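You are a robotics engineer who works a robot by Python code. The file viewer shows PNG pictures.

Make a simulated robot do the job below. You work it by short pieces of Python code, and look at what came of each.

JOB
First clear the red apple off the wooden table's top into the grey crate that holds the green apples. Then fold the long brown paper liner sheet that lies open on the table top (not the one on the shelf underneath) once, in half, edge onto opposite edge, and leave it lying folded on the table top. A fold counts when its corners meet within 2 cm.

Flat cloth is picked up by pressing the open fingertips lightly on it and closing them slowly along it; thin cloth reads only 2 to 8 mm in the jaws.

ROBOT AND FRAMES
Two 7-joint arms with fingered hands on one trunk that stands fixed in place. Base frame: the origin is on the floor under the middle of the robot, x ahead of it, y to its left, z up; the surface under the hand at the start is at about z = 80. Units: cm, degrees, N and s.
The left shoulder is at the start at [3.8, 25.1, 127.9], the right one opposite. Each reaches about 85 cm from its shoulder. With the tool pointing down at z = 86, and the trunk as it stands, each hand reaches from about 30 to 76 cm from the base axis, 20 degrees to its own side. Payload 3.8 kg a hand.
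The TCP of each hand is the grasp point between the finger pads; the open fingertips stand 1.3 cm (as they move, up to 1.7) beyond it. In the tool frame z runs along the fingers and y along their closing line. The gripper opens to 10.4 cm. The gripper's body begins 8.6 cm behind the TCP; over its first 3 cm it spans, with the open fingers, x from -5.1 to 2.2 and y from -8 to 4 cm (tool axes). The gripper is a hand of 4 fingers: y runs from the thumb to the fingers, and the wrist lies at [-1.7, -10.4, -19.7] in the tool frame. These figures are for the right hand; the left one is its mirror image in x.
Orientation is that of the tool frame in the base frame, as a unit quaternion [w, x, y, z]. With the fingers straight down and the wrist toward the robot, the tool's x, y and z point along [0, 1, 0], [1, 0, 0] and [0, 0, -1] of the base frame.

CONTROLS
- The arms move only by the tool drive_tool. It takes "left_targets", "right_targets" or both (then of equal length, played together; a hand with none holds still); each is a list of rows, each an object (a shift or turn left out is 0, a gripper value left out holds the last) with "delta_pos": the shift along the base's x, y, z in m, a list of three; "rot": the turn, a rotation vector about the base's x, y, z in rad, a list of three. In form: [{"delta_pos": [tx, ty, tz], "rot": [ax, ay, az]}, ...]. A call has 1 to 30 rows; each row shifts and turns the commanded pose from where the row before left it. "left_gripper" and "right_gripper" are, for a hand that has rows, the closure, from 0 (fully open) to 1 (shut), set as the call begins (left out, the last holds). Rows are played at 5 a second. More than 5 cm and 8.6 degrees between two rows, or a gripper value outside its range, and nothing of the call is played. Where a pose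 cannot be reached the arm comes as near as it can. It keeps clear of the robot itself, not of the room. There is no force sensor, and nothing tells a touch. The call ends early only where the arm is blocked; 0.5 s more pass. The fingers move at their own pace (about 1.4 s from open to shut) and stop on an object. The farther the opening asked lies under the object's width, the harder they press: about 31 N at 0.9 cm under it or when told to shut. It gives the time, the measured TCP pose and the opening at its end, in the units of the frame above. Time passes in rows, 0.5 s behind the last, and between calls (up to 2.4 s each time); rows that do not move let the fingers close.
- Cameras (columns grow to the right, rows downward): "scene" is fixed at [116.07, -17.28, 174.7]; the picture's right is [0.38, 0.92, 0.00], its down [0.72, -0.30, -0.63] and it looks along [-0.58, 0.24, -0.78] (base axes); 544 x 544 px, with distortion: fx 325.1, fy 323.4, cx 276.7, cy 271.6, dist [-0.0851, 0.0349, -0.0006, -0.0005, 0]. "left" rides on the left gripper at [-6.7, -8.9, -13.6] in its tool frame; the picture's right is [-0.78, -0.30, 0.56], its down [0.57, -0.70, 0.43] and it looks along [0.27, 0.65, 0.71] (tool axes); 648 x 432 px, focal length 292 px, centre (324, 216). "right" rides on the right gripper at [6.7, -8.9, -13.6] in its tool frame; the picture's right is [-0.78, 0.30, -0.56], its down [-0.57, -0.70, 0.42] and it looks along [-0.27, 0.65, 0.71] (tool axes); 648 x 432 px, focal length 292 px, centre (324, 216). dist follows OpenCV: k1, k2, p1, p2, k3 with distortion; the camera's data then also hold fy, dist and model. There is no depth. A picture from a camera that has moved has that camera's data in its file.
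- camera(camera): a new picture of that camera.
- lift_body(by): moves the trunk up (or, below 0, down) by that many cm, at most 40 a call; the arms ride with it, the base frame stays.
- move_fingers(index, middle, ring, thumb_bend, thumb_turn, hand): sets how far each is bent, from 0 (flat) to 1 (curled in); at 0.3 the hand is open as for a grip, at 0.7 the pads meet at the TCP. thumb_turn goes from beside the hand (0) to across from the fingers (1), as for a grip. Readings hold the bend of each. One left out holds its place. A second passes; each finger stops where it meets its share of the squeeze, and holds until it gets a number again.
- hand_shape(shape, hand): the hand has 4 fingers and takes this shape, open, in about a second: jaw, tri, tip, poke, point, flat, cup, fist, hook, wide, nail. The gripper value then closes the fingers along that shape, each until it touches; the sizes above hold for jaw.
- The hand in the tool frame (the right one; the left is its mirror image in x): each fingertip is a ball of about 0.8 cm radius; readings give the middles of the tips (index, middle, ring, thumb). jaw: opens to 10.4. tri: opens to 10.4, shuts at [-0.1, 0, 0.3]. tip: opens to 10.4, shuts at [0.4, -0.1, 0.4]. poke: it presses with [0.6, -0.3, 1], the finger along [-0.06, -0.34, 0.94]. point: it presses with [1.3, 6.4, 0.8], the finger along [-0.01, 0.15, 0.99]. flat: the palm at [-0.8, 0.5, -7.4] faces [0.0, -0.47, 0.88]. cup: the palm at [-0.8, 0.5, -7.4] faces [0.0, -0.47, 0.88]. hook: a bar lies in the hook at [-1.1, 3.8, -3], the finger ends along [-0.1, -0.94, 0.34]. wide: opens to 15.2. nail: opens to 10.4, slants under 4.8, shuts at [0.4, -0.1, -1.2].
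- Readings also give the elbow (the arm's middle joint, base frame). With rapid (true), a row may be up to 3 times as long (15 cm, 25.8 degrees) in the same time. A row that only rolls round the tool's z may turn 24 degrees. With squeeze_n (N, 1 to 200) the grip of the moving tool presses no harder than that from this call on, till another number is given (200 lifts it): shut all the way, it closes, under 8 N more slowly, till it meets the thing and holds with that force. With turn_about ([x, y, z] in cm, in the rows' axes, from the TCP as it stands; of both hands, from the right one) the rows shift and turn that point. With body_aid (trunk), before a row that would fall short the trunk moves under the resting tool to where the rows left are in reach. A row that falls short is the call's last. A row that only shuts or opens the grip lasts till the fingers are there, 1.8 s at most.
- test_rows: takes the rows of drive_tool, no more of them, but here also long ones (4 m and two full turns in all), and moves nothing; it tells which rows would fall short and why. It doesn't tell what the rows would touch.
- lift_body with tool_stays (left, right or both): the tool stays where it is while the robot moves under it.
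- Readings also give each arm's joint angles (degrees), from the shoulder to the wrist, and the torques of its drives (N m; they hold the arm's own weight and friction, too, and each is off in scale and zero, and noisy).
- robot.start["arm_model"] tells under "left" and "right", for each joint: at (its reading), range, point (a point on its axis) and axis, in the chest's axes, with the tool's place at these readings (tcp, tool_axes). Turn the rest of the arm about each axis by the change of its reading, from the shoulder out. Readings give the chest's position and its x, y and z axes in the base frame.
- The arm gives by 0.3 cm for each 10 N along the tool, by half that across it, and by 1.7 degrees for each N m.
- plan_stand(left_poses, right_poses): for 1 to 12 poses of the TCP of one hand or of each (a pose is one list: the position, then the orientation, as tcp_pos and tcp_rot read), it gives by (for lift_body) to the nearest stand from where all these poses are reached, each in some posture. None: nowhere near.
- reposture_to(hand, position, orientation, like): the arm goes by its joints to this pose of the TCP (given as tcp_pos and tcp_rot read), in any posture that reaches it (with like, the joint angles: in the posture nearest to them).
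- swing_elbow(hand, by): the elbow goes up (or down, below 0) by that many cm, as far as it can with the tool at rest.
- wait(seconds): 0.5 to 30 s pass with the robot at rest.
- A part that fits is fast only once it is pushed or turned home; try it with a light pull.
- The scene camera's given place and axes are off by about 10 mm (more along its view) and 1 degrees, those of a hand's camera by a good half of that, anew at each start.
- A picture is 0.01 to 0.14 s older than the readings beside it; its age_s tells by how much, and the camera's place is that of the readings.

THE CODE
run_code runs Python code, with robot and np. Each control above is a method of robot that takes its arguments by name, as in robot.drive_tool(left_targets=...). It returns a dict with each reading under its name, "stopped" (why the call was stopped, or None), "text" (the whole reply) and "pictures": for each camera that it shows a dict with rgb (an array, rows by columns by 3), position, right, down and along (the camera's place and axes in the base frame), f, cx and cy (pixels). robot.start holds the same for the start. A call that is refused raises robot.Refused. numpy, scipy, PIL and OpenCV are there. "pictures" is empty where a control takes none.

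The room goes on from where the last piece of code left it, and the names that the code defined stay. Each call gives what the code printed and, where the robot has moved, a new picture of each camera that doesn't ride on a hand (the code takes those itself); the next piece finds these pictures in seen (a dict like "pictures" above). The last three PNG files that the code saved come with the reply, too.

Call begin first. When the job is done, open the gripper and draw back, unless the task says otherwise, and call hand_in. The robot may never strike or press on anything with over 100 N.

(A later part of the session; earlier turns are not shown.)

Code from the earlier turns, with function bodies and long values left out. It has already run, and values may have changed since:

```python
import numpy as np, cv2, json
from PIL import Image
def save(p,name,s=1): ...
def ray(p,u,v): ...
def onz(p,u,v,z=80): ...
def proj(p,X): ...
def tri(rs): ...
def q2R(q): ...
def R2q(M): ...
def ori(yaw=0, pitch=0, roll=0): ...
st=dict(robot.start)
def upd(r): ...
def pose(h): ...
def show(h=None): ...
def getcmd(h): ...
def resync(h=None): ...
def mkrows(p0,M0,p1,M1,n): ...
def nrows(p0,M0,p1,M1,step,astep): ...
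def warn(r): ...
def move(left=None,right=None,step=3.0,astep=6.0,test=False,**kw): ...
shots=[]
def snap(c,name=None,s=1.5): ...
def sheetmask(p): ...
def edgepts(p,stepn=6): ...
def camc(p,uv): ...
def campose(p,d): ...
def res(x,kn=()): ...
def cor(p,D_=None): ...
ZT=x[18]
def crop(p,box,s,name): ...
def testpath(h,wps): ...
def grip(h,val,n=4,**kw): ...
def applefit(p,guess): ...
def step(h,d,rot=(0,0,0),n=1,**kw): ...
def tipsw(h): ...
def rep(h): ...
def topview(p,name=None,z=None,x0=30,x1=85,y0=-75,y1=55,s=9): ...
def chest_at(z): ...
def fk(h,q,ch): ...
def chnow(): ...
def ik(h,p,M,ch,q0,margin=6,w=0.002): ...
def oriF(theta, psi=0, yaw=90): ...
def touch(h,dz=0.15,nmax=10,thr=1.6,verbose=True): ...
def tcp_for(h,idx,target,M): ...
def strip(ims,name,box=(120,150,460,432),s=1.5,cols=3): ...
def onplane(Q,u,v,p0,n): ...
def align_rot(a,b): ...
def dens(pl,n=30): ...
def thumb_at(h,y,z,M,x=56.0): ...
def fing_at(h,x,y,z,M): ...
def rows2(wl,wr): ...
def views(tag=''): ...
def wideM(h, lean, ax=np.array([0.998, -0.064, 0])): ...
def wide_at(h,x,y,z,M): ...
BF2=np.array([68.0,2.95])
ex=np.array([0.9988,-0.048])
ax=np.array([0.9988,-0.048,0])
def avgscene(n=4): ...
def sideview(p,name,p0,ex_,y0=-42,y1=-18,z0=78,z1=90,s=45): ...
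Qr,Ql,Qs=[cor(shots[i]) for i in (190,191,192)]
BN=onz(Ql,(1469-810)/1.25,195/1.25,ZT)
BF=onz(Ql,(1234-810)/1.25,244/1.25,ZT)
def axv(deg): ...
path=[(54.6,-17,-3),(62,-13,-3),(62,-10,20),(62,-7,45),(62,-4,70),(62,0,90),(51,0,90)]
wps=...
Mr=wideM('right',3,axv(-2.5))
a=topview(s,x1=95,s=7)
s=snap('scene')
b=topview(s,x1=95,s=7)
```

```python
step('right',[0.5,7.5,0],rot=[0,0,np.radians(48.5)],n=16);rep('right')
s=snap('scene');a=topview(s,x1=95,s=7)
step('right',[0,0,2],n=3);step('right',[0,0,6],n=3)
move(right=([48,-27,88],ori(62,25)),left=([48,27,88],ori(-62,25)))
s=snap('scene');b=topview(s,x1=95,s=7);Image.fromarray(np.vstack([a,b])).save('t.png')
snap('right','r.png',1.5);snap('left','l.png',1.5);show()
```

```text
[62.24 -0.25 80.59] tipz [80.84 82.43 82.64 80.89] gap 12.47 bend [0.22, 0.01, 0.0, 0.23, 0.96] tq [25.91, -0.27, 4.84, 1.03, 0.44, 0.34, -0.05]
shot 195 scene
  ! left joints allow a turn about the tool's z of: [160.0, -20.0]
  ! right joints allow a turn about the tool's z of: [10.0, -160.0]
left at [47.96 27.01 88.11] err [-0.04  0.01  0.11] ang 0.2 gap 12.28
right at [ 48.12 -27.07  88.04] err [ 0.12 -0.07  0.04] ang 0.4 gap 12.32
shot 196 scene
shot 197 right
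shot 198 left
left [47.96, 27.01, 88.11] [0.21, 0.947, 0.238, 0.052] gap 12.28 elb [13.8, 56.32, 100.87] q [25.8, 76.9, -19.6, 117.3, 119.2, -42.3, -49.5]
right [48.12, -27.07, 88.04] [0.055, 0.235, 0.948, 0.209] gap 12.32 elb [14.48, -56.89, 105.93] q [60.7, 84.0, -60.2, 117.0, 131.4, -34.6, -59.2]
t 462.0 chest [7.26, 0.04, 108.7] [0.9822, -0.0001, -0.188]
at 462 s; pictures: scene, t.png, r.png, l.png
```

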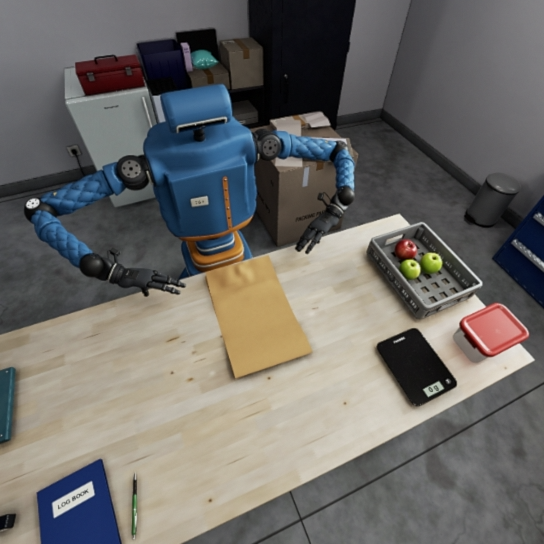

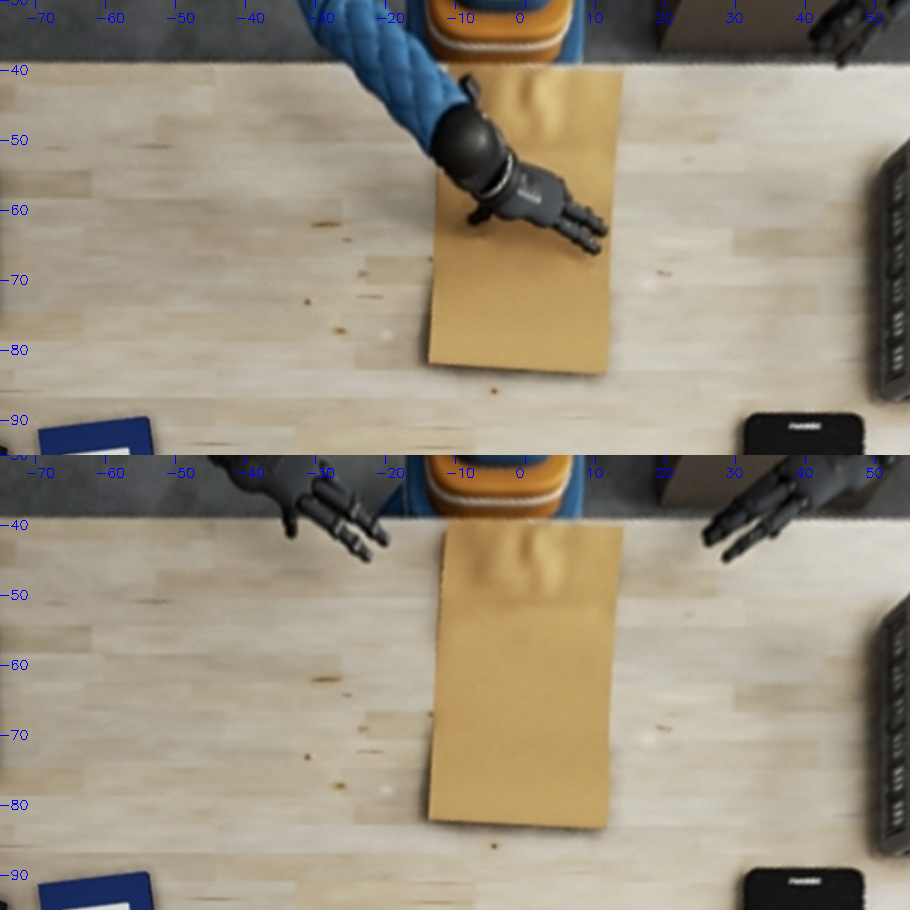

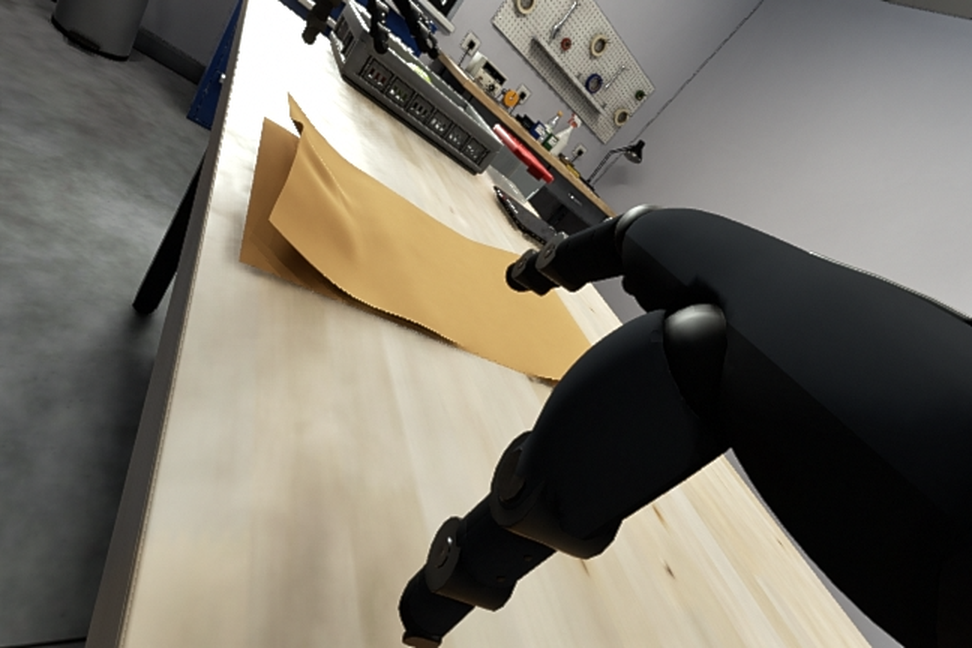

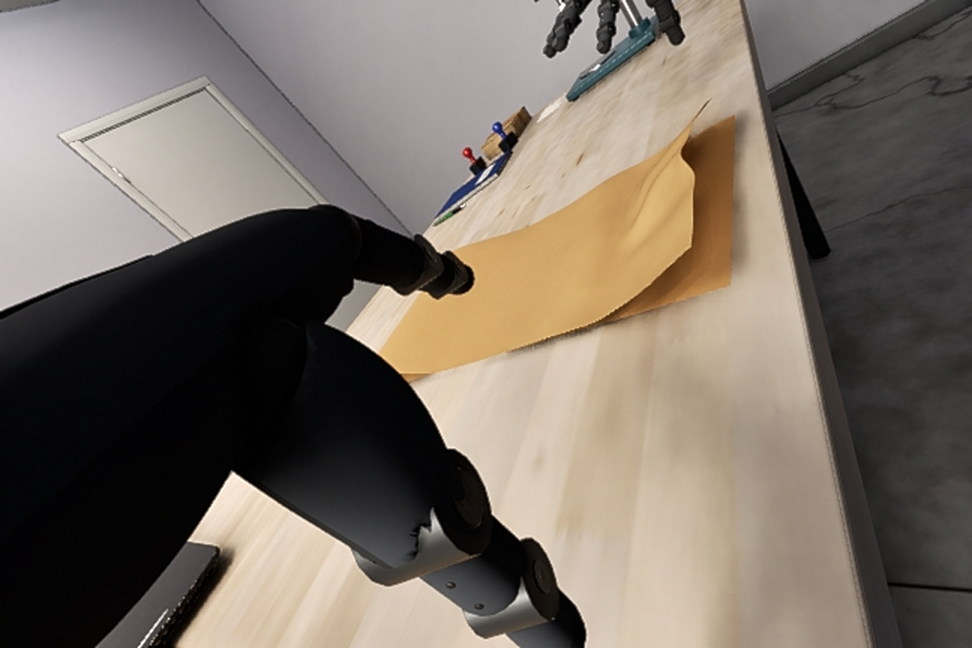

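```python
Qs,Qr,Ql=[cor(shots[i]) for i in (196,197,198)]
def T2(a,b): return tri([ray(Qr,a[0]/1.5,a[1]/1.5),ray(Ql,b[0]/1.5,b[1]/1.5)])
print('bot R',T2((239,260),(735,115)),onz(Qr,239/1.5,260/1.5,ZT),'bot L',T2((264,117),(730,286)),onz(Ql,730/1.5,286/1.5,ZT))
TR=T2((269,219),(711,98));TL=T2((288,92),(691,246));print('top R',TR,'top L',TL)
print('table edge',[onz(Qr,a/1.5,b/1.5,ZT) for a,b in ((246,2),(196,285),(122,647))],[onz(Ql,a/1.5,b/1.5,ZT) for a,b in ((743,2),(808,330),(871,647))])
nrm=np.array([0.04,1.0])
print(np.array([onplane(Qr,a/1.5,b/1.5,TR[0][:2],nrm) for a,b in [(269,219),(290,243),(315,268),(345,292),(375,308),(410,321),(450,341),(500,364)]]))
print(np.array([onplane(Ql,a/1.5,b/1.5,TL[0][:2],nrm) for a,b in [(691,246),(665,272),(640,295),(612,315),(580,329),(545,339),(505,352)]]))
crop(shots[197],(140,50,340,260),5,'c.png');crop(shots[198],(320,50,520,260),5,'d.png')
```

```text
bot R (array([ 41.19, -12.1 ,  79.92]), [0.09, 0.09]) [ 41.09 -12.14  79.92] bot L (array([42.32, 12.65, 79.85]), [0.03, 0.03]) [42.32 12.73 79.92]
top R (array([ 41.9 , -10.99,  82.7 ]), [0.3, 0.3]) top L (array([43.03, 12.57, 83.21]), [0.02, 0.02])
table edge [array([39.03, 56.76, 79.92]), array([ 39.22, -15.57,  79.92]), array([ 39.04, -31.14,  79.92])] [array([ 38.77, -56.04,  79.92]), array([39.18, 17.64, 79.92]), array([39.24, 29.79, 79.92])]
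[[ 41.62 -10.98  82.57]
 [ 43.29 -11.05  81.67]
 [ 45.39 -11.13  80.72]
 [ 48.02 -11.23  79.88]
 [ 50.62 -11.34  79.57]
 [ 53.71 -11.46  79.66]
 [ 58.1  -11.64  79.3 ]
 [ 64.54 -11.9   78.97]]
[[43.01 12.57 83.21]
 [45.01 12.49 82.18]
 [47.14 12.4  81.19]
 [49.65 12.3  80.36]
 [52.49 12.19 80.02]
 [55.71 12.06 80.09]
 [60.11 11.89 80.02]]
at 462 s; pictures: c.png, d.png
```

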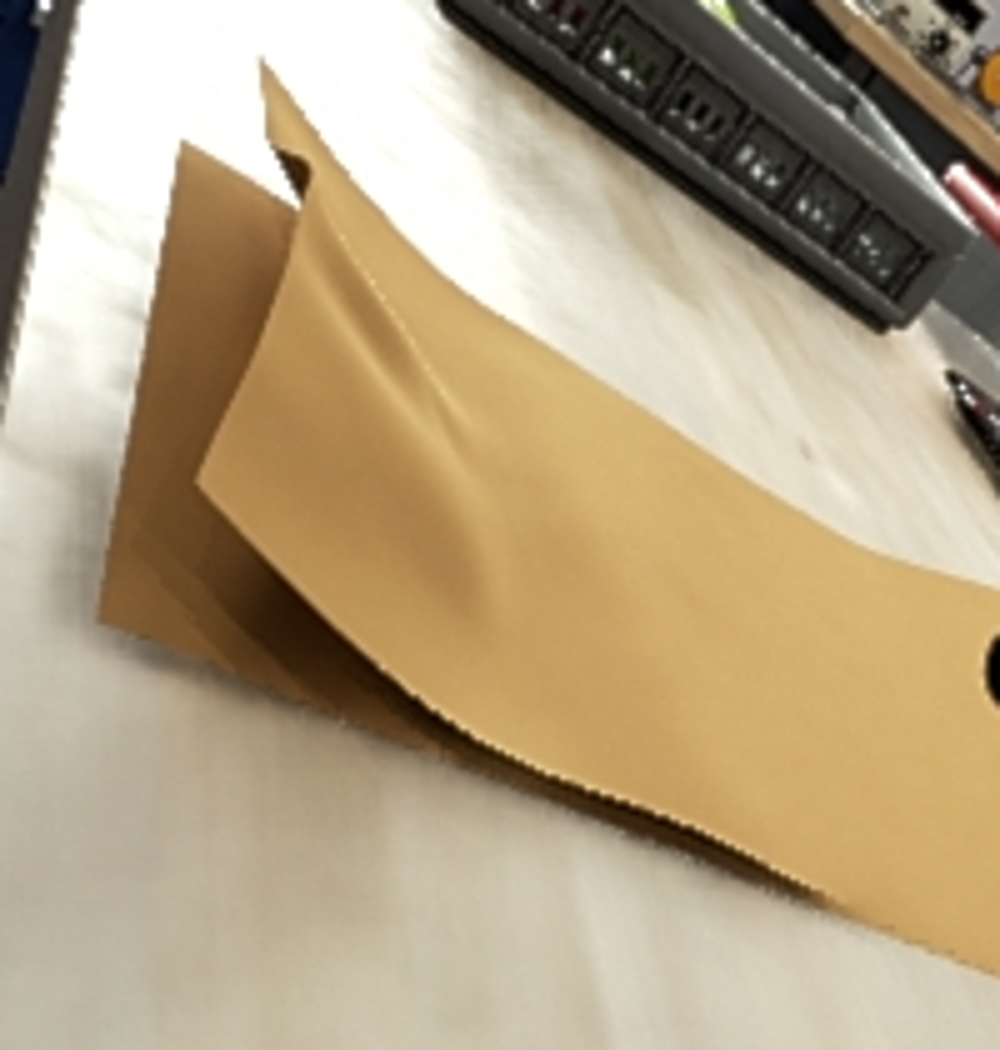

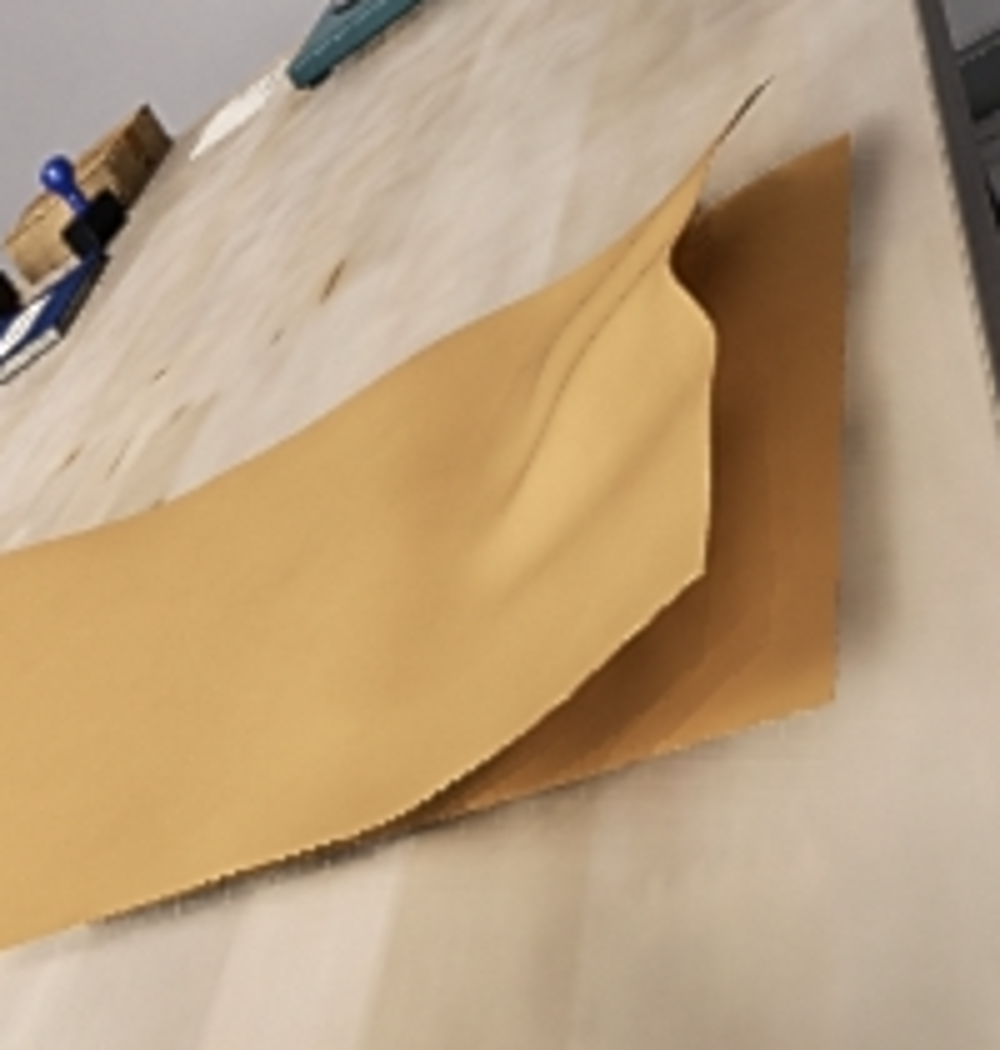

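```python
Mr=wideM('right',3,axv(87.4))
move(right=([52,-20,93],ori(75,10)),left=([48,33,93],ori(-62,20)))
move(right=(wide_at('right',61.7,-0.6,88,Mr),Mr))
move(right=(wide_at('right',61.7,-0.6,81.3,Mr),Mr),step=1.2)
print(touch('right',nmax=7,thr=1.8,verbose=False));rep('right')
step('right',[-10.1,0.6,0],rot=[0,0,np.radians(2.65)],n=14);rep('right')
step('right',[0,0,2],n=3);step('right',[0,0,6],n=3)
move(right=([42,-27,89],ori(62,22)),left=([42,27,89],ori(-62,22)))
s=snap('scene');topview(s,'t.png',x0=22,x1=85,s=8)
snap('right','r.png',1.5);snap('left','l.png',1.5);show()
```

```text
! left joints allow a turn about the tool's z of: [150.0, -70.0]
  ! right joints allow a turn about the tool's z of: [180.0, -150.0]
left at [48.12 32.98 92.82] err [ 0.12 -0.02 -0.18] ang 0.4 gap 12.28
right at [ 52.12 -20.03  93.  ] err [ 0.12 -0.03  0.  ] ang 0.2 gap 12.28
  ! right joints allow a turn about the tool's z of: [160.0, -30.0]
right at [62.27 -0.61 87.75] err [-0.17  0.1  -0.02] ang 0.2 gap 12.28
  ! right joints allow a turn about the tool's z of: [160.0, -20.0]
right at [62.45 -0.78 81.01] err [ 0.01 -0.07 -0.06] ang 0.2 gap 12.28
True
[62.51 -0.71 80.62] tipz [80.85 82.45 82.69 80.84] gap 12.28 bend [0.22, 0.01, 0.0, 0.25, 0.97] tq [23.51, -0.35, 4.05, 0.84, 0.3, 0.41, 0.01]
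[52.54 -0.3  80.57] tipz [80.79 82.4  82.65 80.75] gap 12.3 bend [0.22, 0.01, 0.0, 0.25, 0.97] tq [20.3, 0.46, 5.16, 1.28, 0.45, 0.33, 0.08]
  ! left joints allow a turn about the tool's z of: [180.0, -30.0]
  ! right joints allow a turn about the tool's z of: [10.0, -180.0]
left at [41.85 26.91 89.21] err [-0.15 -0.09  0.21] ang 0.4 gap 12.28
right at [ 41.98 -26.92  88.87] err [-0.02  0.08 -0.13] ang 0.4 gap 12.26
shot 199 scene
shot 200 right
shot 201 left
left [41.85, 26.91, 89.21] [0.182, 0.953, 0.239, 0.047] gap 12.28 elb [10.26, 56.96, 113.25] q [23.3, 100.1, -28.4, 129.7, 143.2, -26.2, -66.4]
right [41.98, -26.92, 88.87] [0.049, 0.236, 0.953, 0.184] gap 12.26 elb [9.81, -57.52, 109.04] q [64.6, 94.6, -65.9, 129.2, 130.9, -31.4, -56.5]
t 479.7 chest [7.24, 0.02, 108.63] [0.9822, -0.0001, -0.1879]
at 480 s; pictures: scene, t.png, r.png, l.png
```

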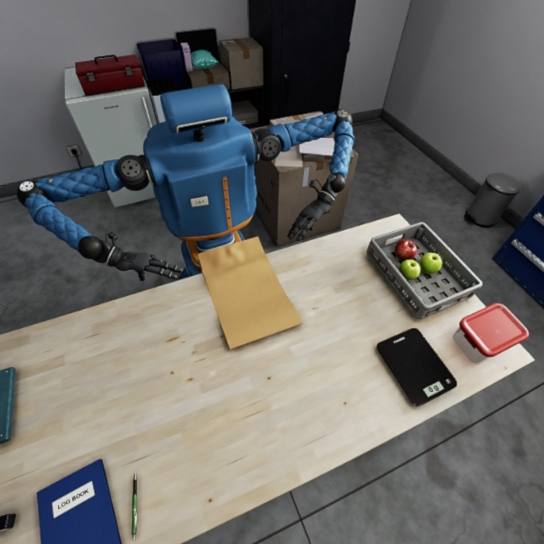

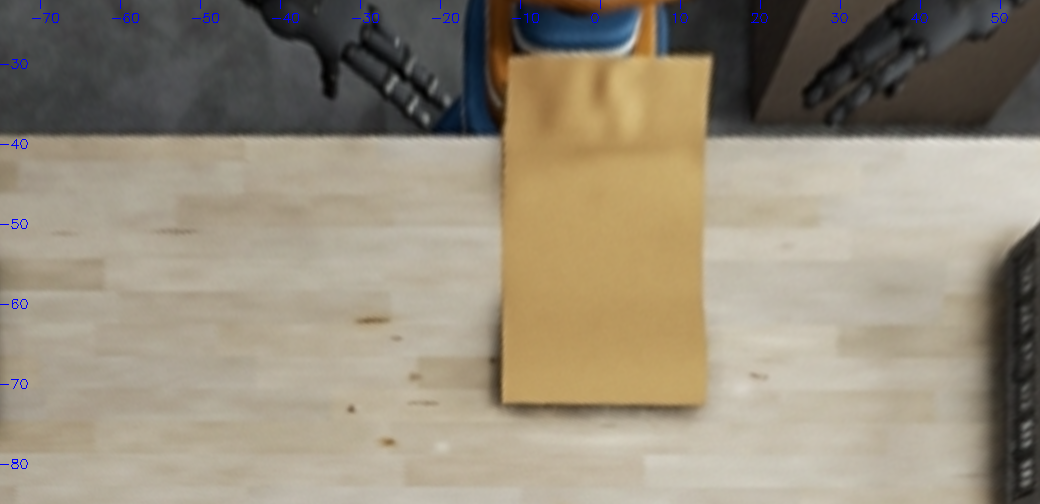

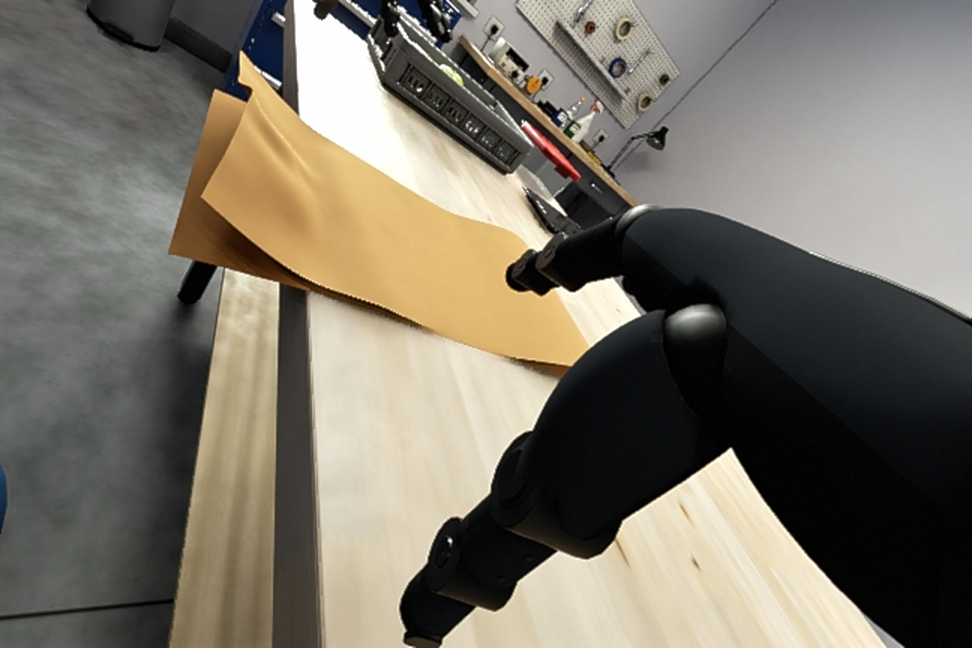

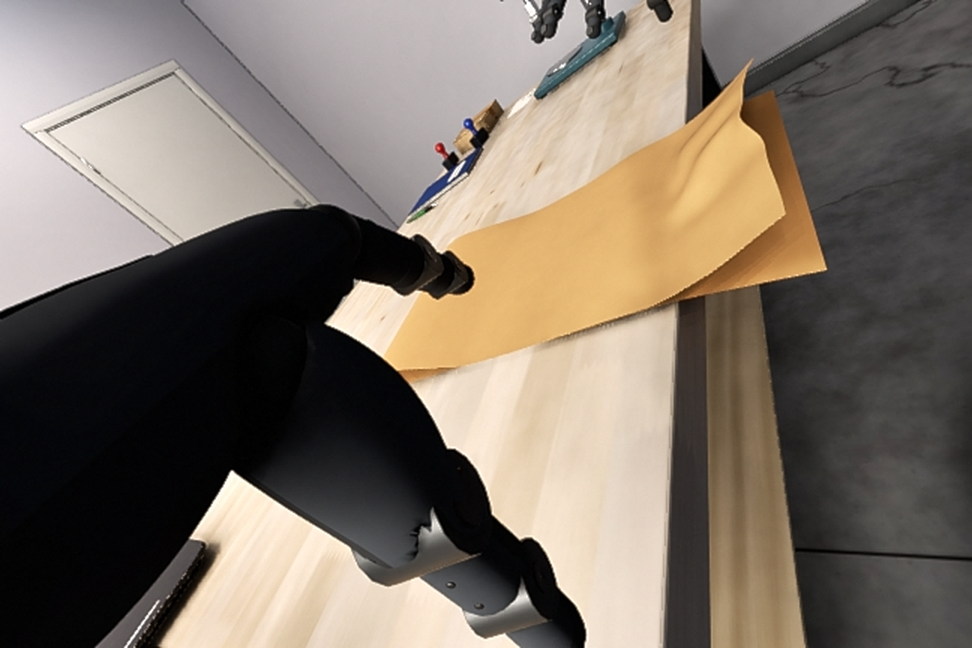

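```python
Qs,Qr,Ql=[cor(shots[i]) for i in (199,200,201)]
print('bot R',T2((168,254),(773,91)),'bot L',T2((214,89),(827,270)))
print('top R',T2((201,197),(753,58)),'top L',T2((240,50),(785,214)))
for a,b in ((707,330),(711,640)):
    o,d=ray(Ql,a/1.5,b/1.5);print('underside',o+d*(39.1-o[0])/d[0])
for h in ('left','right'):
    upd(robot.move_fingers(hand=h,index=0.42,thumb_bend=0.52));upd(robot.wait(seconds=1.5));print(h,st[h+'_bend'],st[h+'_fingertips'])
def bendM(h,ang,psi=12):
    # thumb->index line in the x-z plane, rising by ang; hand leaning outward by psi
    t=np.array(st[h+'_fingertips']);d=t[0]-t[3];d/=np.linalg.norm(d)
    zt=np.array([0,0,1.]);zt=zt-d*(zt@d);zt/=np.linalg.norm(zt)
    a=np.radians(ang);axb=np.array([np.cos(a),0,np.sin(a)]);dn=np.array([np.sin(a),0,-np.cos(a)])
    zb=np.cos(np.radians(psi))*dn+np.sin(np.radians(psi))*np.array([0,-1 if h=='left' else 1,0])
    return np.c_[axb,zb,np.cross(axb,zb)]@np.c_[d,zt,np.cross(d,zt)].T
for zc in (118,127,135):
    ch=chest_at(zc);q=np.array([30,40,-20,110,30,-70,30.]);out=[]
    for ang in (-15,0,20,40,60):
        M=bendM('right',ang);p=tcp_for('right',0,[42,-7,80.9],M);q,e=ik('right',p,M,ch,q);out.append(float(round(e,1)))
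        print(zc,ang,round(e,1),q.round(),fk('right',q,ch)[2][[3,5]].round().tolist())
```

```text
bot R (array([ 31.63, -12.41,  79.18]), [0.07, 0.07]) bot L (array([31.61, 12.58, 79.03]), [0.04, 0.04])
top R (array([ 31.97, -11.69,  82.92]), [0.1, 0.1]) top L (array([32.21, 12.72, 83.34]), [0.05, 0.05])
underside [39.1  11.02 75.5 ]
underside [39.1  29.36 75.65]
left [0.31, 0.0, 0.0, 0.17, 1.0] [[-1.15, 5.73, 0.29], [1.05, 10.63, -1.87], [3.92, 9.69, -2.32], [0.4, -5.0, 0.32]]
right [0.42, 0.01, 0.0, 0.35, 1.0] [[1.14, 4.39, 0.34], [-1.09, 10.55, -1.95], [-3.9, 9.71, -2.33], [-0.13, -4.55, 0.34]]
118 -15 0.0 [  21.   15.  -40.  127.   11. -109.   60.] [[16.0, -32.0, 88.0], [32.0, -12.0, 104.0]]
118 0 0.0 [ 14.  21. -47. 133.  -5. -95.  63.] [[12.0, -35.0, 88.0], [27.0, -12.0, 100.0]]
118 20 0.0 [  6.  28. -57. 131. -32. -75.  75.] [[8.0, -38.0, 88.0], [21.0, -12.0, 94.0]]
118 40 0.0 [  4.  31. -65. 119. -64. -64.  98.] [[6.0, -39.0, 89.0], [18.0, -12.0, 86.0]]
118 60 0.0 [  9.  29. -73. 101. -92. -70. 122.] [[8.0, -38.0, 88.0], [18.0, -12.0, 78.0]]
127 -15 0.0 [ 13.  16. -40. 113.   8. -91.  57.] [[12.0, -32.0, 96.0], [32.0, -12.0, 104.0]]
127 0 0.0 [  5.  20. -45. 117.  -9. -76.  62.] [[7.0, -34.0, 96.0], [27.0, -12.0, 100.0]]
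127 20 0.0 [ -3.  22. -49. 112. -38. -56.  78.] [[3.0, -35.0, 96.0], [21.0, -12.0, 94.0]]
127 40 0.0 [ -1.  24. -59.  98. -76. -53. 113.] [[3.0, -36.0, 96.0], [18.0, -12.0, 86.0]]
127 60 0.0 [   7.   19.  -70.   74. -101.  -69.  141.] [[7.0, -33.0, 96.0], [18.0, -12.0, 78.0]]
135 -15 0.0 [  9.  14. -40.  98.   5. -75.  55.] [[9.0, -31.0, 104.0], [32.0, -12.0, 104.0]]
135 0 0.0 [  1.  16. -42. 101. -12. -60.  62.] [[5.0, -32.0, 103.0], [27.0, -12.0, 100.0]]
135 20 0.0 [ -7.  14. -43.  93. -48. -40.  85.] [[0.0, -31.0, 103.0], [21.0, -12.0, 94.0]]
135 40 0.0 [  1.  17. -60.  75. -88. -50. 133.] [[4.0, -32.0, 103.0], [18.0, -12.0, 86.0]]
135 60 0.0 [  11.    4.  -73.   36. -107.  -75.  163.] [[9.0, -24.0, 103.0], [18.0, -12.0, 78.0]]
at 486 s; pictures: scene
```

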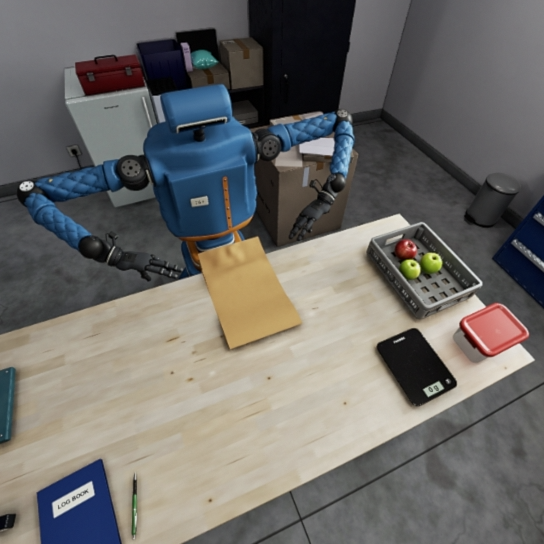

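```python
r=upd(robot.lift_body(by=23));warn(r);show()
for h in ('left','right'):
    upd(robot.move_fingers(hand=h,index=0.42,thumb_bend=0.54));upd(robot.wait(seconds=1.5));print(h,st[h+'_bend'],st[h+'_fingertips'])
```

```text
left [41.71, 26.86, 111.88] [0.185, 0.952, 0.239, 0.05] gap 9.66 elb [8.53, 56.44, 124.97] q [20.4, 77.8, -20.6, 119.2, 115.2, -44.4, -43.7]
right [42.02, -27.04, 111.64] [0.048, 0.237, 0.953, 0.183] gap 7.49 elb [8.83, -56.78, 127.71] q [39.0, 82.3, -43.0, 118.5, 121.5, -39.3, -48.6]
t 489.7 chest [1.63, -0.02, 131.4] [0.9993, 0.0, -0.0364]
left [0.3, 0.0, 0.0, 0.32, 1.0] [[-1.23, 5.82, 0.34], [1.05, 10.63, -1.87], [3.92, 9.69, -2.32], [0.28, -4.98, 0.31]]
right [0.42, 0.01, 0.0, 0.35, 1.0] [[1.14, 4.39, 0.34], [-1.09, 10.55, -1.95], [-3.9, 9.71, -2.33], [-0.32, -4.43, 0.35]]
at 495 s; pictures: scene
```

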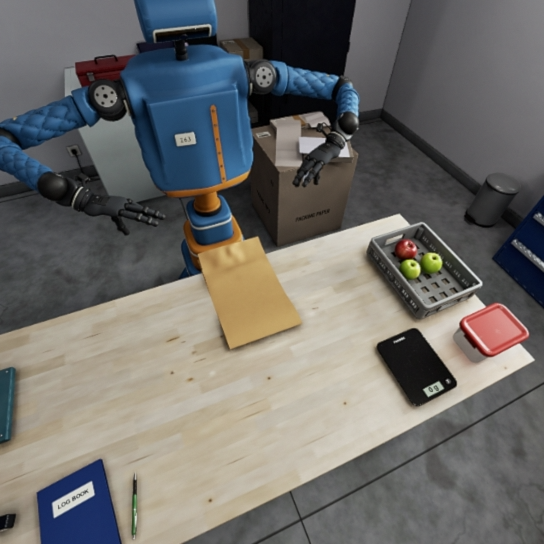

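```python
for h in ('left','right'): upd(robot.hand_shape(shape='jaw',hand=h))
upd(robot.drive_tool(left_targets=[{}]*6,right_targets=[{}]*6,left_gripper=0.0,right_gripper=0.0,squeeze_n=200))
for h in ('left','right'): print(h,st[h+'_bend'],st[h+'_fingertips'])
upd(robot.drive_tool(left_targets=[{}]*8,right_targets=[{}]*8,left_gripper=0.45,right_gripper=0.45))
for h in ('left','right'): print(h,st[h+'_bend'],st[h+'_fingertips'])
for h in ('left','right'): upd(robot.move_fingers(hand=h,middle=0.0,ring=0.0))
upd(robot.wait(seconds=3))
for h in ('left','right'): print(h,st[h+'_bend'],st[h+'_fingertips'])
```

```text
left [0.3, 0.3, 0.3, 0.3, 0.98] [[-1.17, 5.91, 0.3], [1.07, 6.03, 0.38], [3.49, 6.01, -0.02], [0.01, -5.97, 0.1]]
right [0.32, 0.3, 0.3, 0.3, 0.98] [[1.14, 5.62, 0.39], [-1.15, 6.02, 0.36], [-3.5, 6.02, 0.04], [-0.05, -6.04, 0.13]]
left [0.48, 0.48, 0.48, 0.48, 1.0] [[-0.97, 3.58, 0.4], [1.14, 3.65, 0.32], [3.26, 3.59, 0.14], [0.01, -3.72, 0.27]]
right [0.48, 0.48, 0.48, 0.47, 1.0] [[1.03, 3.58, 0.38], [-1.14, 3.56, 0.27], [-3.32, 3.7, 0.05], [-0.07, -3.73, 0.28]]
left [0.48, 0.0, 0.0, 0.42, 1.0] [[-0.97, 3.58, 0.4], [1.12, 10.54, -2.03], [3.92, 9.69, -2.4], [0.01, -3.72, 0.27]]
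right [0.48, 0.0, 0.0, 0.41, 1.0] [[1.03, 3.58, 0.38], [-1.08, 10.64, -1.91], [-3.94, 9.86, -2.61], [-0.02, -3.69, 0.25]]
at 507 s; pictures: scene
```

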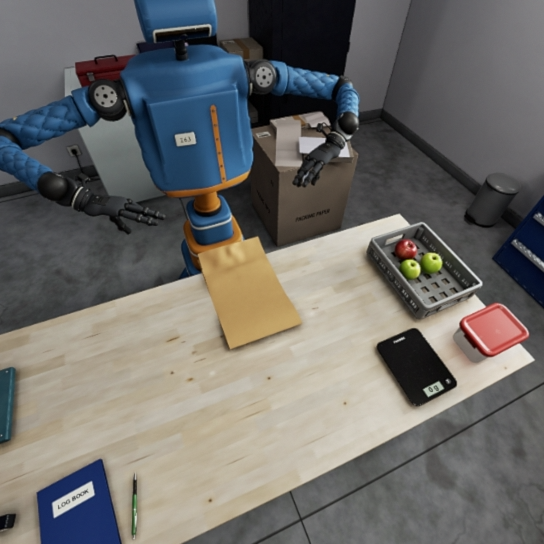

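```python
def bp(h,ang,z=80.9,x=42.0,y=7.0,psi=12):
    M=bendM(h,ang,psi);return tcp_for(h,0,[x,y if h=='left' else -y,z],M),M
move(left=bp('left',0,100,46,18),right=bp('right',0,100,46,18))
move(left=bp('left',0,90),right=bp('right',0,90))
show()
angs=(0,10,20,30,40,50,57)
print(robot.test_rows(**rows2([bp('left',a) for a in angs],[bp('right',a) for a in angs]))['text'])
```

```text
! left joints allow a turn about the tool's z of: [240.0, -30.0]
  ! right joints allow a turn about the tool's z of: [90.0, -240.0]
left at [ 42.4   18.62 100.21] err [ 0.08  0.08 -0.02] ang 0.5 gap 5.87
right at [ 42.33 -18.44 100.34] err [0.03 0.12 0.14] ang 0.4 gap 5.96
  ! left joints allow a turn about the tool's z of: [80.0, -50.0]
  ! right joints allow a turn about the tool's z of: [50.0, -80.0]
left at [38.31  7.42 90.14] err [-0.01 -0.12 -0.09] ang 0.3 gap 5.87
right at [38.48 -7.81 90.19] err [ 0.17 -0.24 -0.01] ang 0.2 gap 5.96
left [38.31, 7.42, 90.14] [0.078, 0.653, 0.749, -0.074] gap 5.87 elb [13.04, 37.35, 103.2] q [17.6, 26.8, -54.9, 122.4, -1.5, -84.0, 72.7]
right [38.48, -7.81, 90.19] [-0.073, 0.752, 0.651, 0.074] gap 5.96 elb [16.39, -39.63, 105.6] q [26.4, 31.4, -64.7, 122.4, 2.1, -84.4, 82.2]
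t 512.3 chest [1.62, -0.03, 131.41] [0.9993, 0.0, -0.0364]
every row is in reach
left fingertips at the last pose, as now bent (base frame): [[42.0, 7.0, 81.1], [44.0, 10.5, 87.7], [43.5, 13.1, 86.5], [38.0, 7.1, 74.9]]
right fingertips at the last pose, as now bent (base frame): [[41.9, -7.0, 80.9], [44.1, -10.5, 87.3], [43.4, -13.2, 86.5], [37.9, -6.9, 74.6]]
at 512 s; pictures: scene
```

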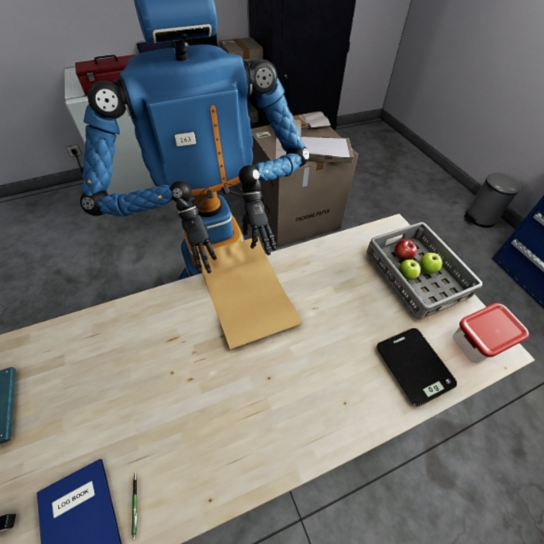

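```python
move(left=bp('left',0,84),right=bp('right',0,84),step=1.5)
move(left=bp('left',0,81.3),right=bp('right',0,81.3),step=0.6)
for h in ('left','right'): rep(h)
for h in ('left','right'): print(touch(h,dz=0.12,nmax=6,thr=1.0))
print(tipsw('left'),tipsw('right'))
a=snap('right');b=snap('left');strip([b['rgb'],a['rgb']],'m.png',box=(0,0,648,432),s=1.2,cols=2)
s=snap('scene');crop(s,(160,170,320,330),6,'c.png')
```

```text
! left joints allow a turn about the tool's z of: [80.0, -70.0]
  ! right joints allow a turn about the tool's z of: [70.0, -360.0]
left at [38.38  7.8  84.44] err [0.06 0.26 0.21] ang 0.7 gap 5.87
right at [38.17 -7.49 84.18] err [-0.14  0.08 -0.02] ang 0.2 gap 5.96
  ! left joints allow a turn about the tool's z of: [350.0, -70.0]
  ! right joints allow a turn about the tool's z of: [80.0, -350.0]
left at [38.07  7.46 81.46] err [-0.25 -0.08 -0.07] ang 0.3 gap 5.89
right at [38.32 -7.6  81.45] err [ 0.01 -0.03 -0.05] ang 0.2 gap 5.96
[38.07  7.46 81.46] tipz [81.22 83.05 82.84 81.25] gap 5.89 bend [0.48, 0.0, 0.0, 0.42, 1.0] tq [7.14, -0.71, 2.8, 5.64, -0.73, 0.57, 0.11]
[38.32 -7.6  81.45] tipz [81.25 82.97 83.08 81.25] gap 5.96 bend [0.48, 0.0, 0.0, 0.42, 1.0] tq [11.8, 1.2, 3.53, 4.65, -0.53, 0.34, 0.07]
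[38.28  7.39 81.14] tipz [80.9  82.73 82.52 80.93] gap 5.92 bend [0.48, 0.0, 0.0, 0.42, 1.0] tq [8.23, -0.68, 3.16, 5.68, -0.61, 0.53, 0.02]
[38.28  7.39 81.1 ] tipz [80.86 82.7  82.48 80.89] gap 5.89 bend [0.48, 0.0, 0.0, 0.42, 1.0] tq [6.86, -0.36, 3.06, 5.75, -0.69, 0.39, 0.05]
[38.29  7.37 81.09] tipz [80.87 82.73 82.51 80.86] gap 5.93 bend [0.48, 0.0, 0.0, 0.42, 1.0] tq [6.22, -0.65, 2.36, 4.93, -0.4, 0.51, 0.06]
[38.3   7.37 81.07] tipz [80.85 82.71 82.48 80.84] gap 5.91 bend [0.48, 0.0, 0.0, 0.42, 1.0] tq [5.71, 0.61, 2.42, 4.44, -0.38, 0.27, 0.05]
True
[38.31 -7.73 81.13] tipz [80.93 82.64 82.74 80.93] gap 5.95 bend [0.48, 0.0, 0.0, 0.42, 1.0] tq [11.65, 1.63, 3.2, 3.79, -0.58, 0.33, 0.13]
True
[[41.99  6.83 80.85]
 [48.56 10.3  82.73]
 [47.34 12.97 82.5 ]
 [34.63  6.82 80.82]] [[ 42.01  -7.16  80.93]
 [ 48.65 -10.68  82.64]
 [ 47.47 -13.48  82.74]
 [ 34.49  -7.15  80.93]]
shot 202 right
shot 203 left
shot 204 scene
at 518 s; pictures: scene, m.png, c.png
```

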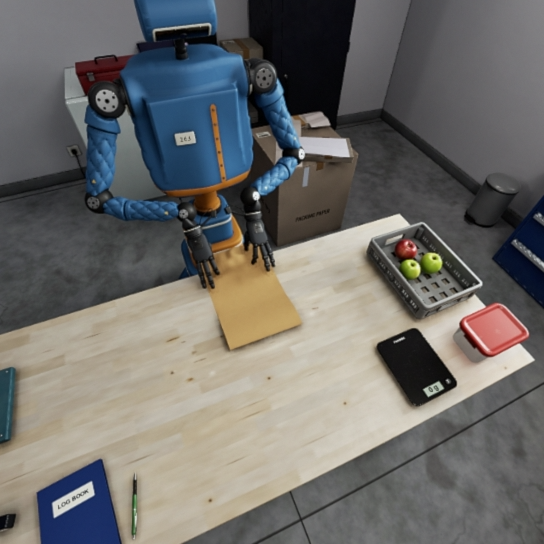

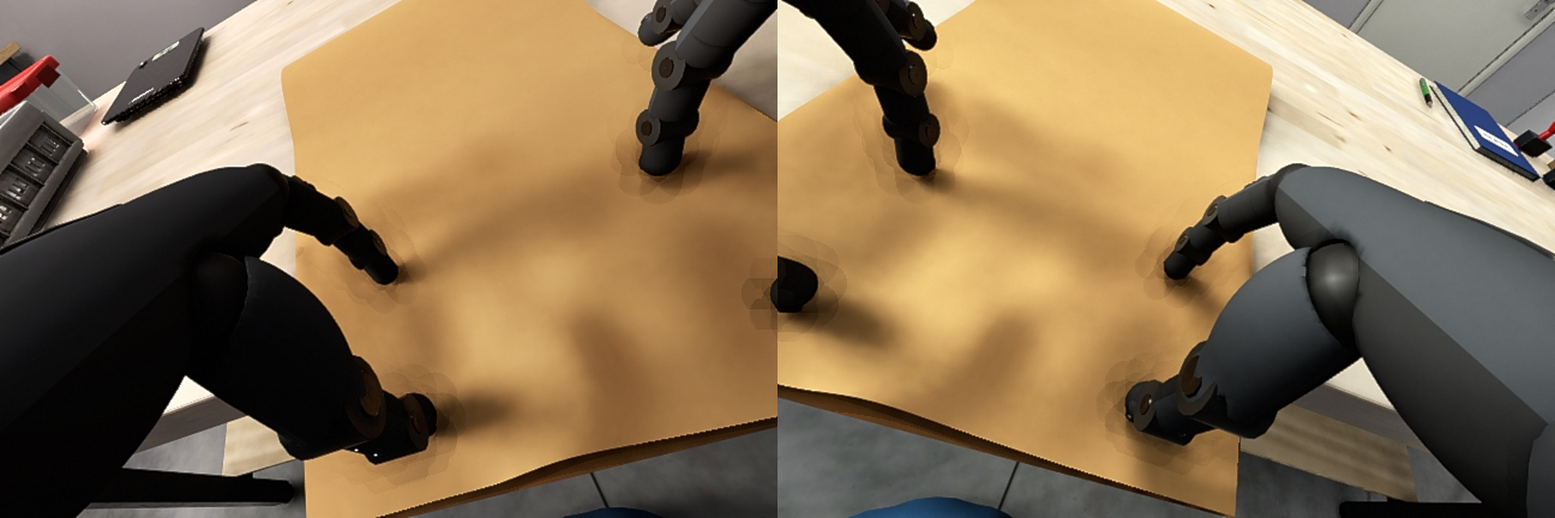

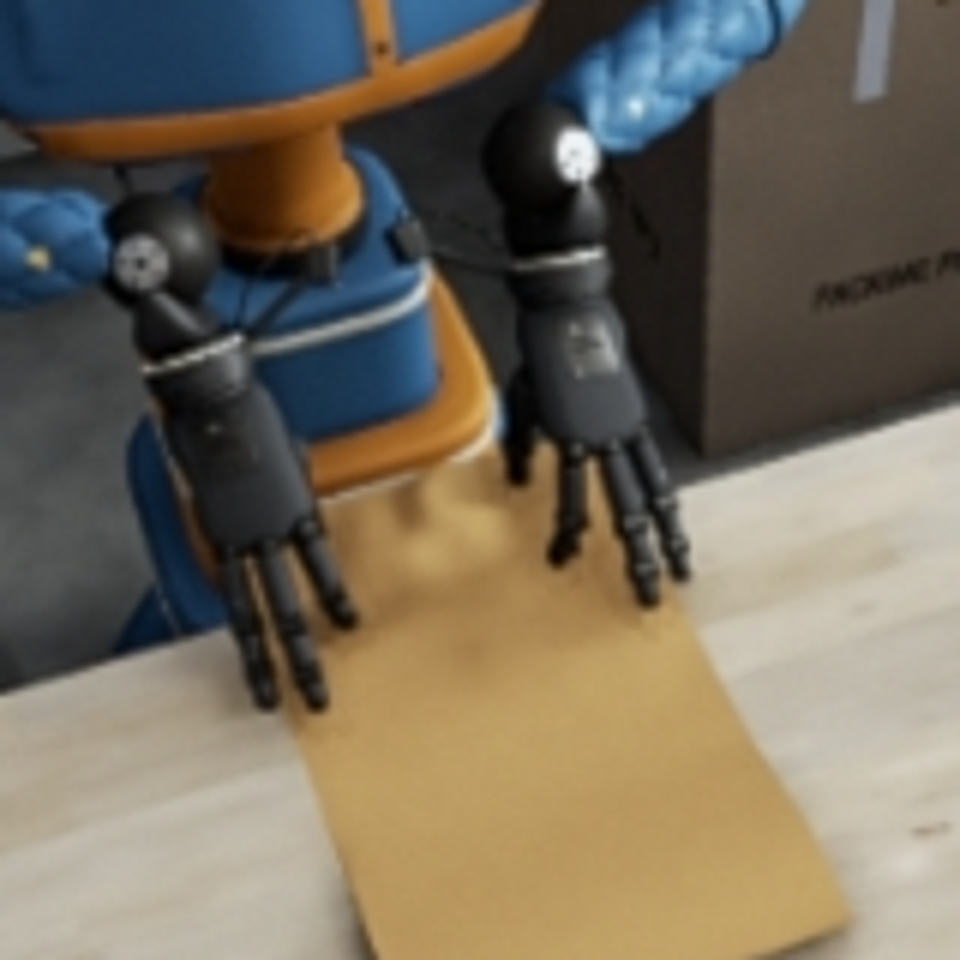

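```python
step('right',[0,0,-0.25]);rep('right')
def roll(a0,a1,da=2.5,dz=0):
    n=int(np.ceil(abs(a1-a0)/da));A=np.linspace(a0,a1,n+1);T={}
    for h in ('left','right'):
        P_=[bp(h,a,80.9+dz*i/n) for i,a in enumerate(A)];rows=[]
        for i in range(n): rows+=mkrows(*P_[i],*P_[i+1],1)
        T[h+'_targets']=rows
    r=upd(robot.drive_tool(**T))
    if 'reach' in r['text'] or r.get('stopped'): warn(r)
    for h in ('left','right'): print(h,tipsw(h)[[0,3]].round(2).tolist(),st[h+'_joint torques'])
ims=[]
for a0,a1 in ((0,20),(20,38)):
    roll(a0,a1);ims+= [snap('left')['rgb'],snap('right')['rgb']]
strip(ims,'m.png',box=(0,0,648,432),s=1.1,cols=2)
s=snap('scene');crop(s,(160,170,320,330),6,'c.png')
```

```text
[38.34 -7.51 81.15] tipz [80.96 82.69 82.79 80.94] gap 5.92 bend [0.48, 0.0, 0.0, 0.42, 1.0] tq [10.19, 0.99, 2.72, 3.46, -0.28, 0.31, 0.07]
left [[41.82, 6.84, 80.79], [34.9, 6.81, 78.27]] [4.73, -0.33, 2.04, 4.52, -0.65, 0.06, 0.06]
right [[42.1, -7.14, 80.82], [35.23, -7.06, 78.29]] [7.97, 1.51, 2.62, 3.99, -0.58, 0.23, 0.06]
shot 205 left
shot 206 right
left [[41.94, 6.86, 80.83], [36.03, 6.77, 76.18]] [4.73, -0.68, 1.54, 4.83, -0.51, -0.28, 0.01]
right [[42.13, -7.03, 80.83], [36.35, -7.02, 76.18]] [7.74, 0.11, 2.04, 3.73, -0.86, -0.21, 0.13]
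shot 207 left
shot 208 right
shot 209 scene
at 523 s; pictures: scene, m.png, c.png
```

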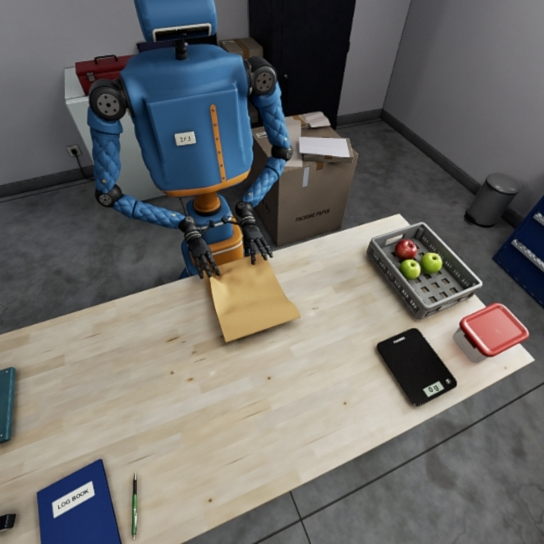

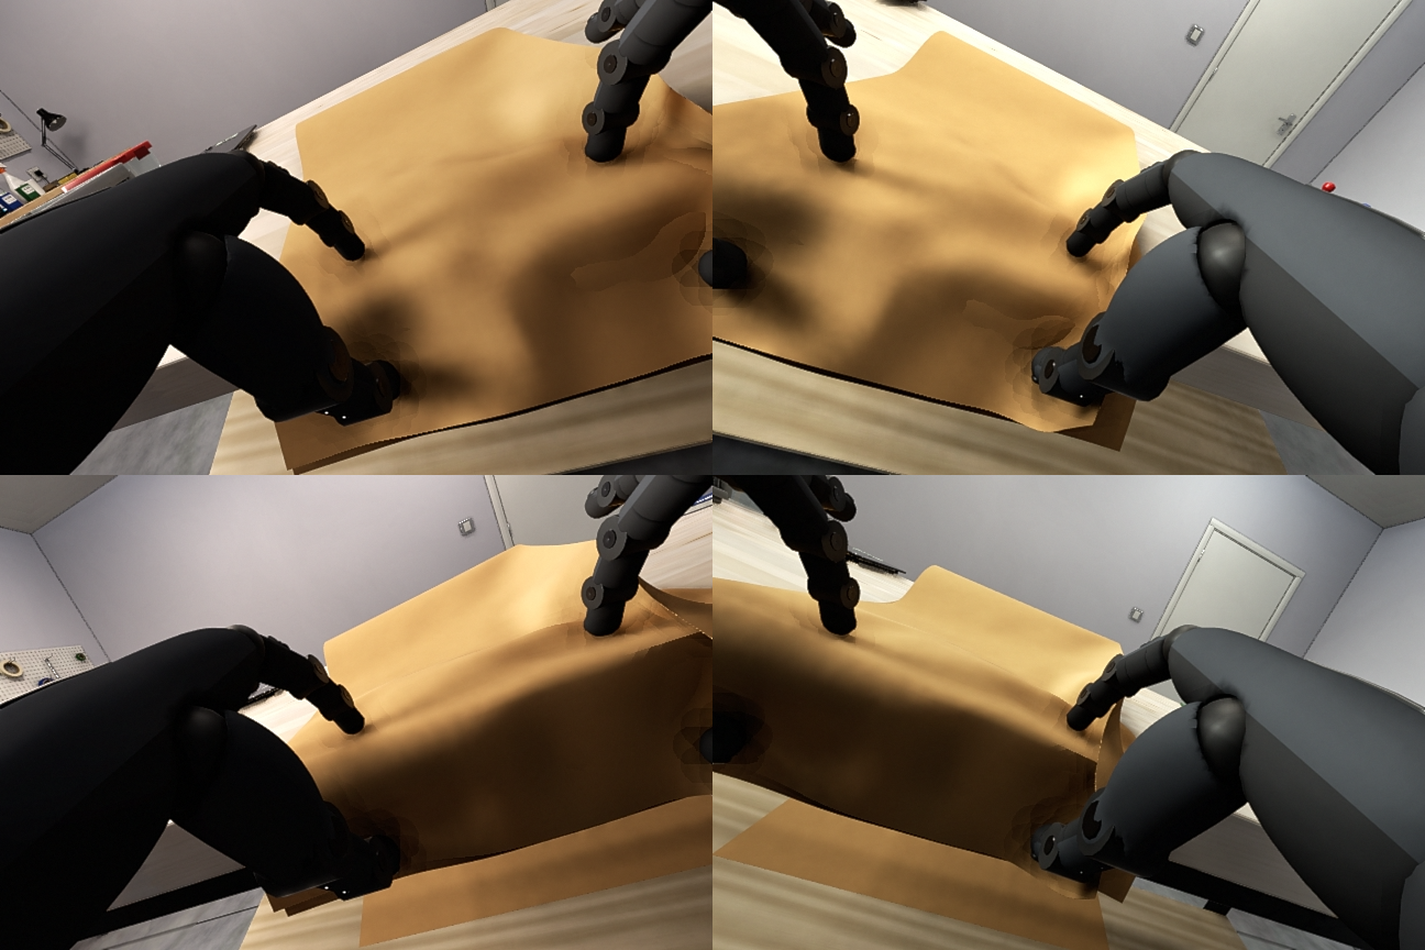

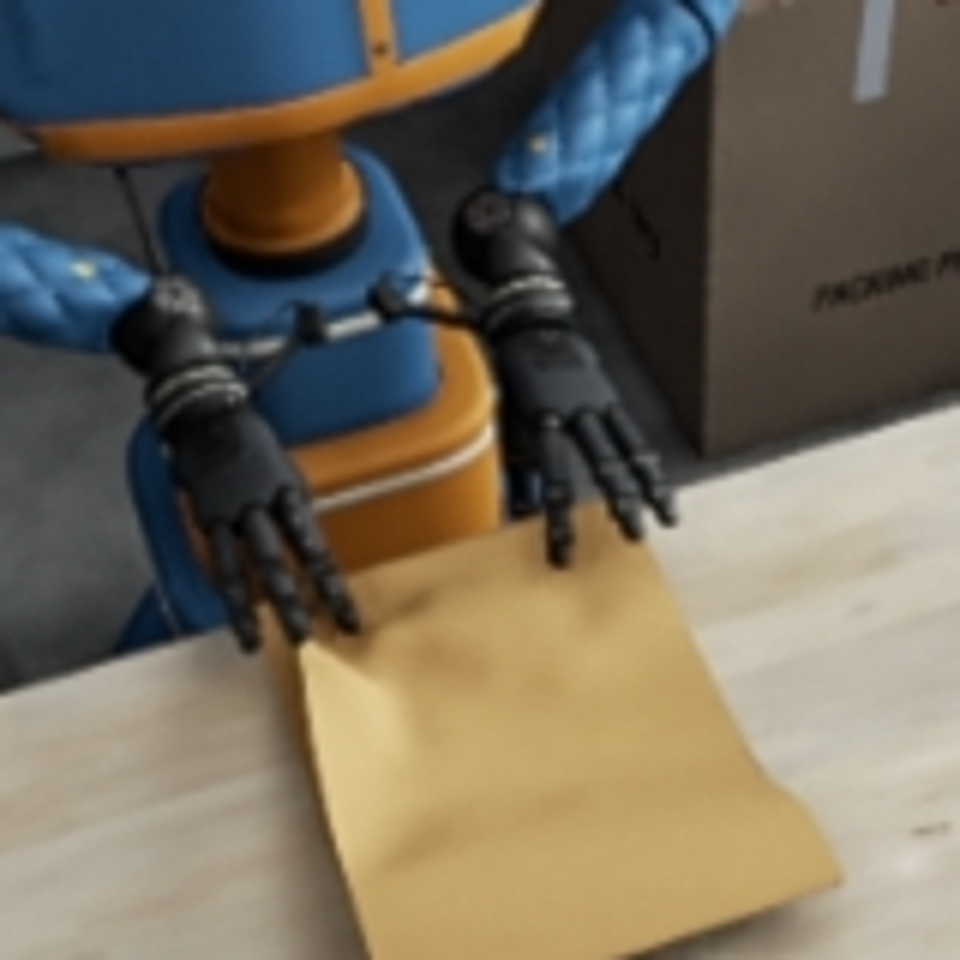

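```python
rep('left'); rep('right')
a=snap('scene','s.png',2); b=snap('right','r.png',1.5); c=snap('left','l.png',1.5)
```

```text
[38.79  7.35 78.62] tipz [80.83 86.19 85.25 76.18] gap 6.01 bend [0.47, 0.0, 0.0, 0.42, 1.0] tq [4.73, -0.68, 1.54, 4.83, -0.51, -0.28, 0.01]
[39.04 -7.6  78.63] tipz [80.83 86.23 85.58 76.18] gap 5.97 bend [0.47, 0.0, 0.0, 0.42, 0.99] tq [7.74, 0.11, 2.04, 3.73, -0.86, -0.21, 0.13]
shot 210 scene
shot 211 right
shot 212 left
at 523 s; pictures: s.png, r.png, l.png
```

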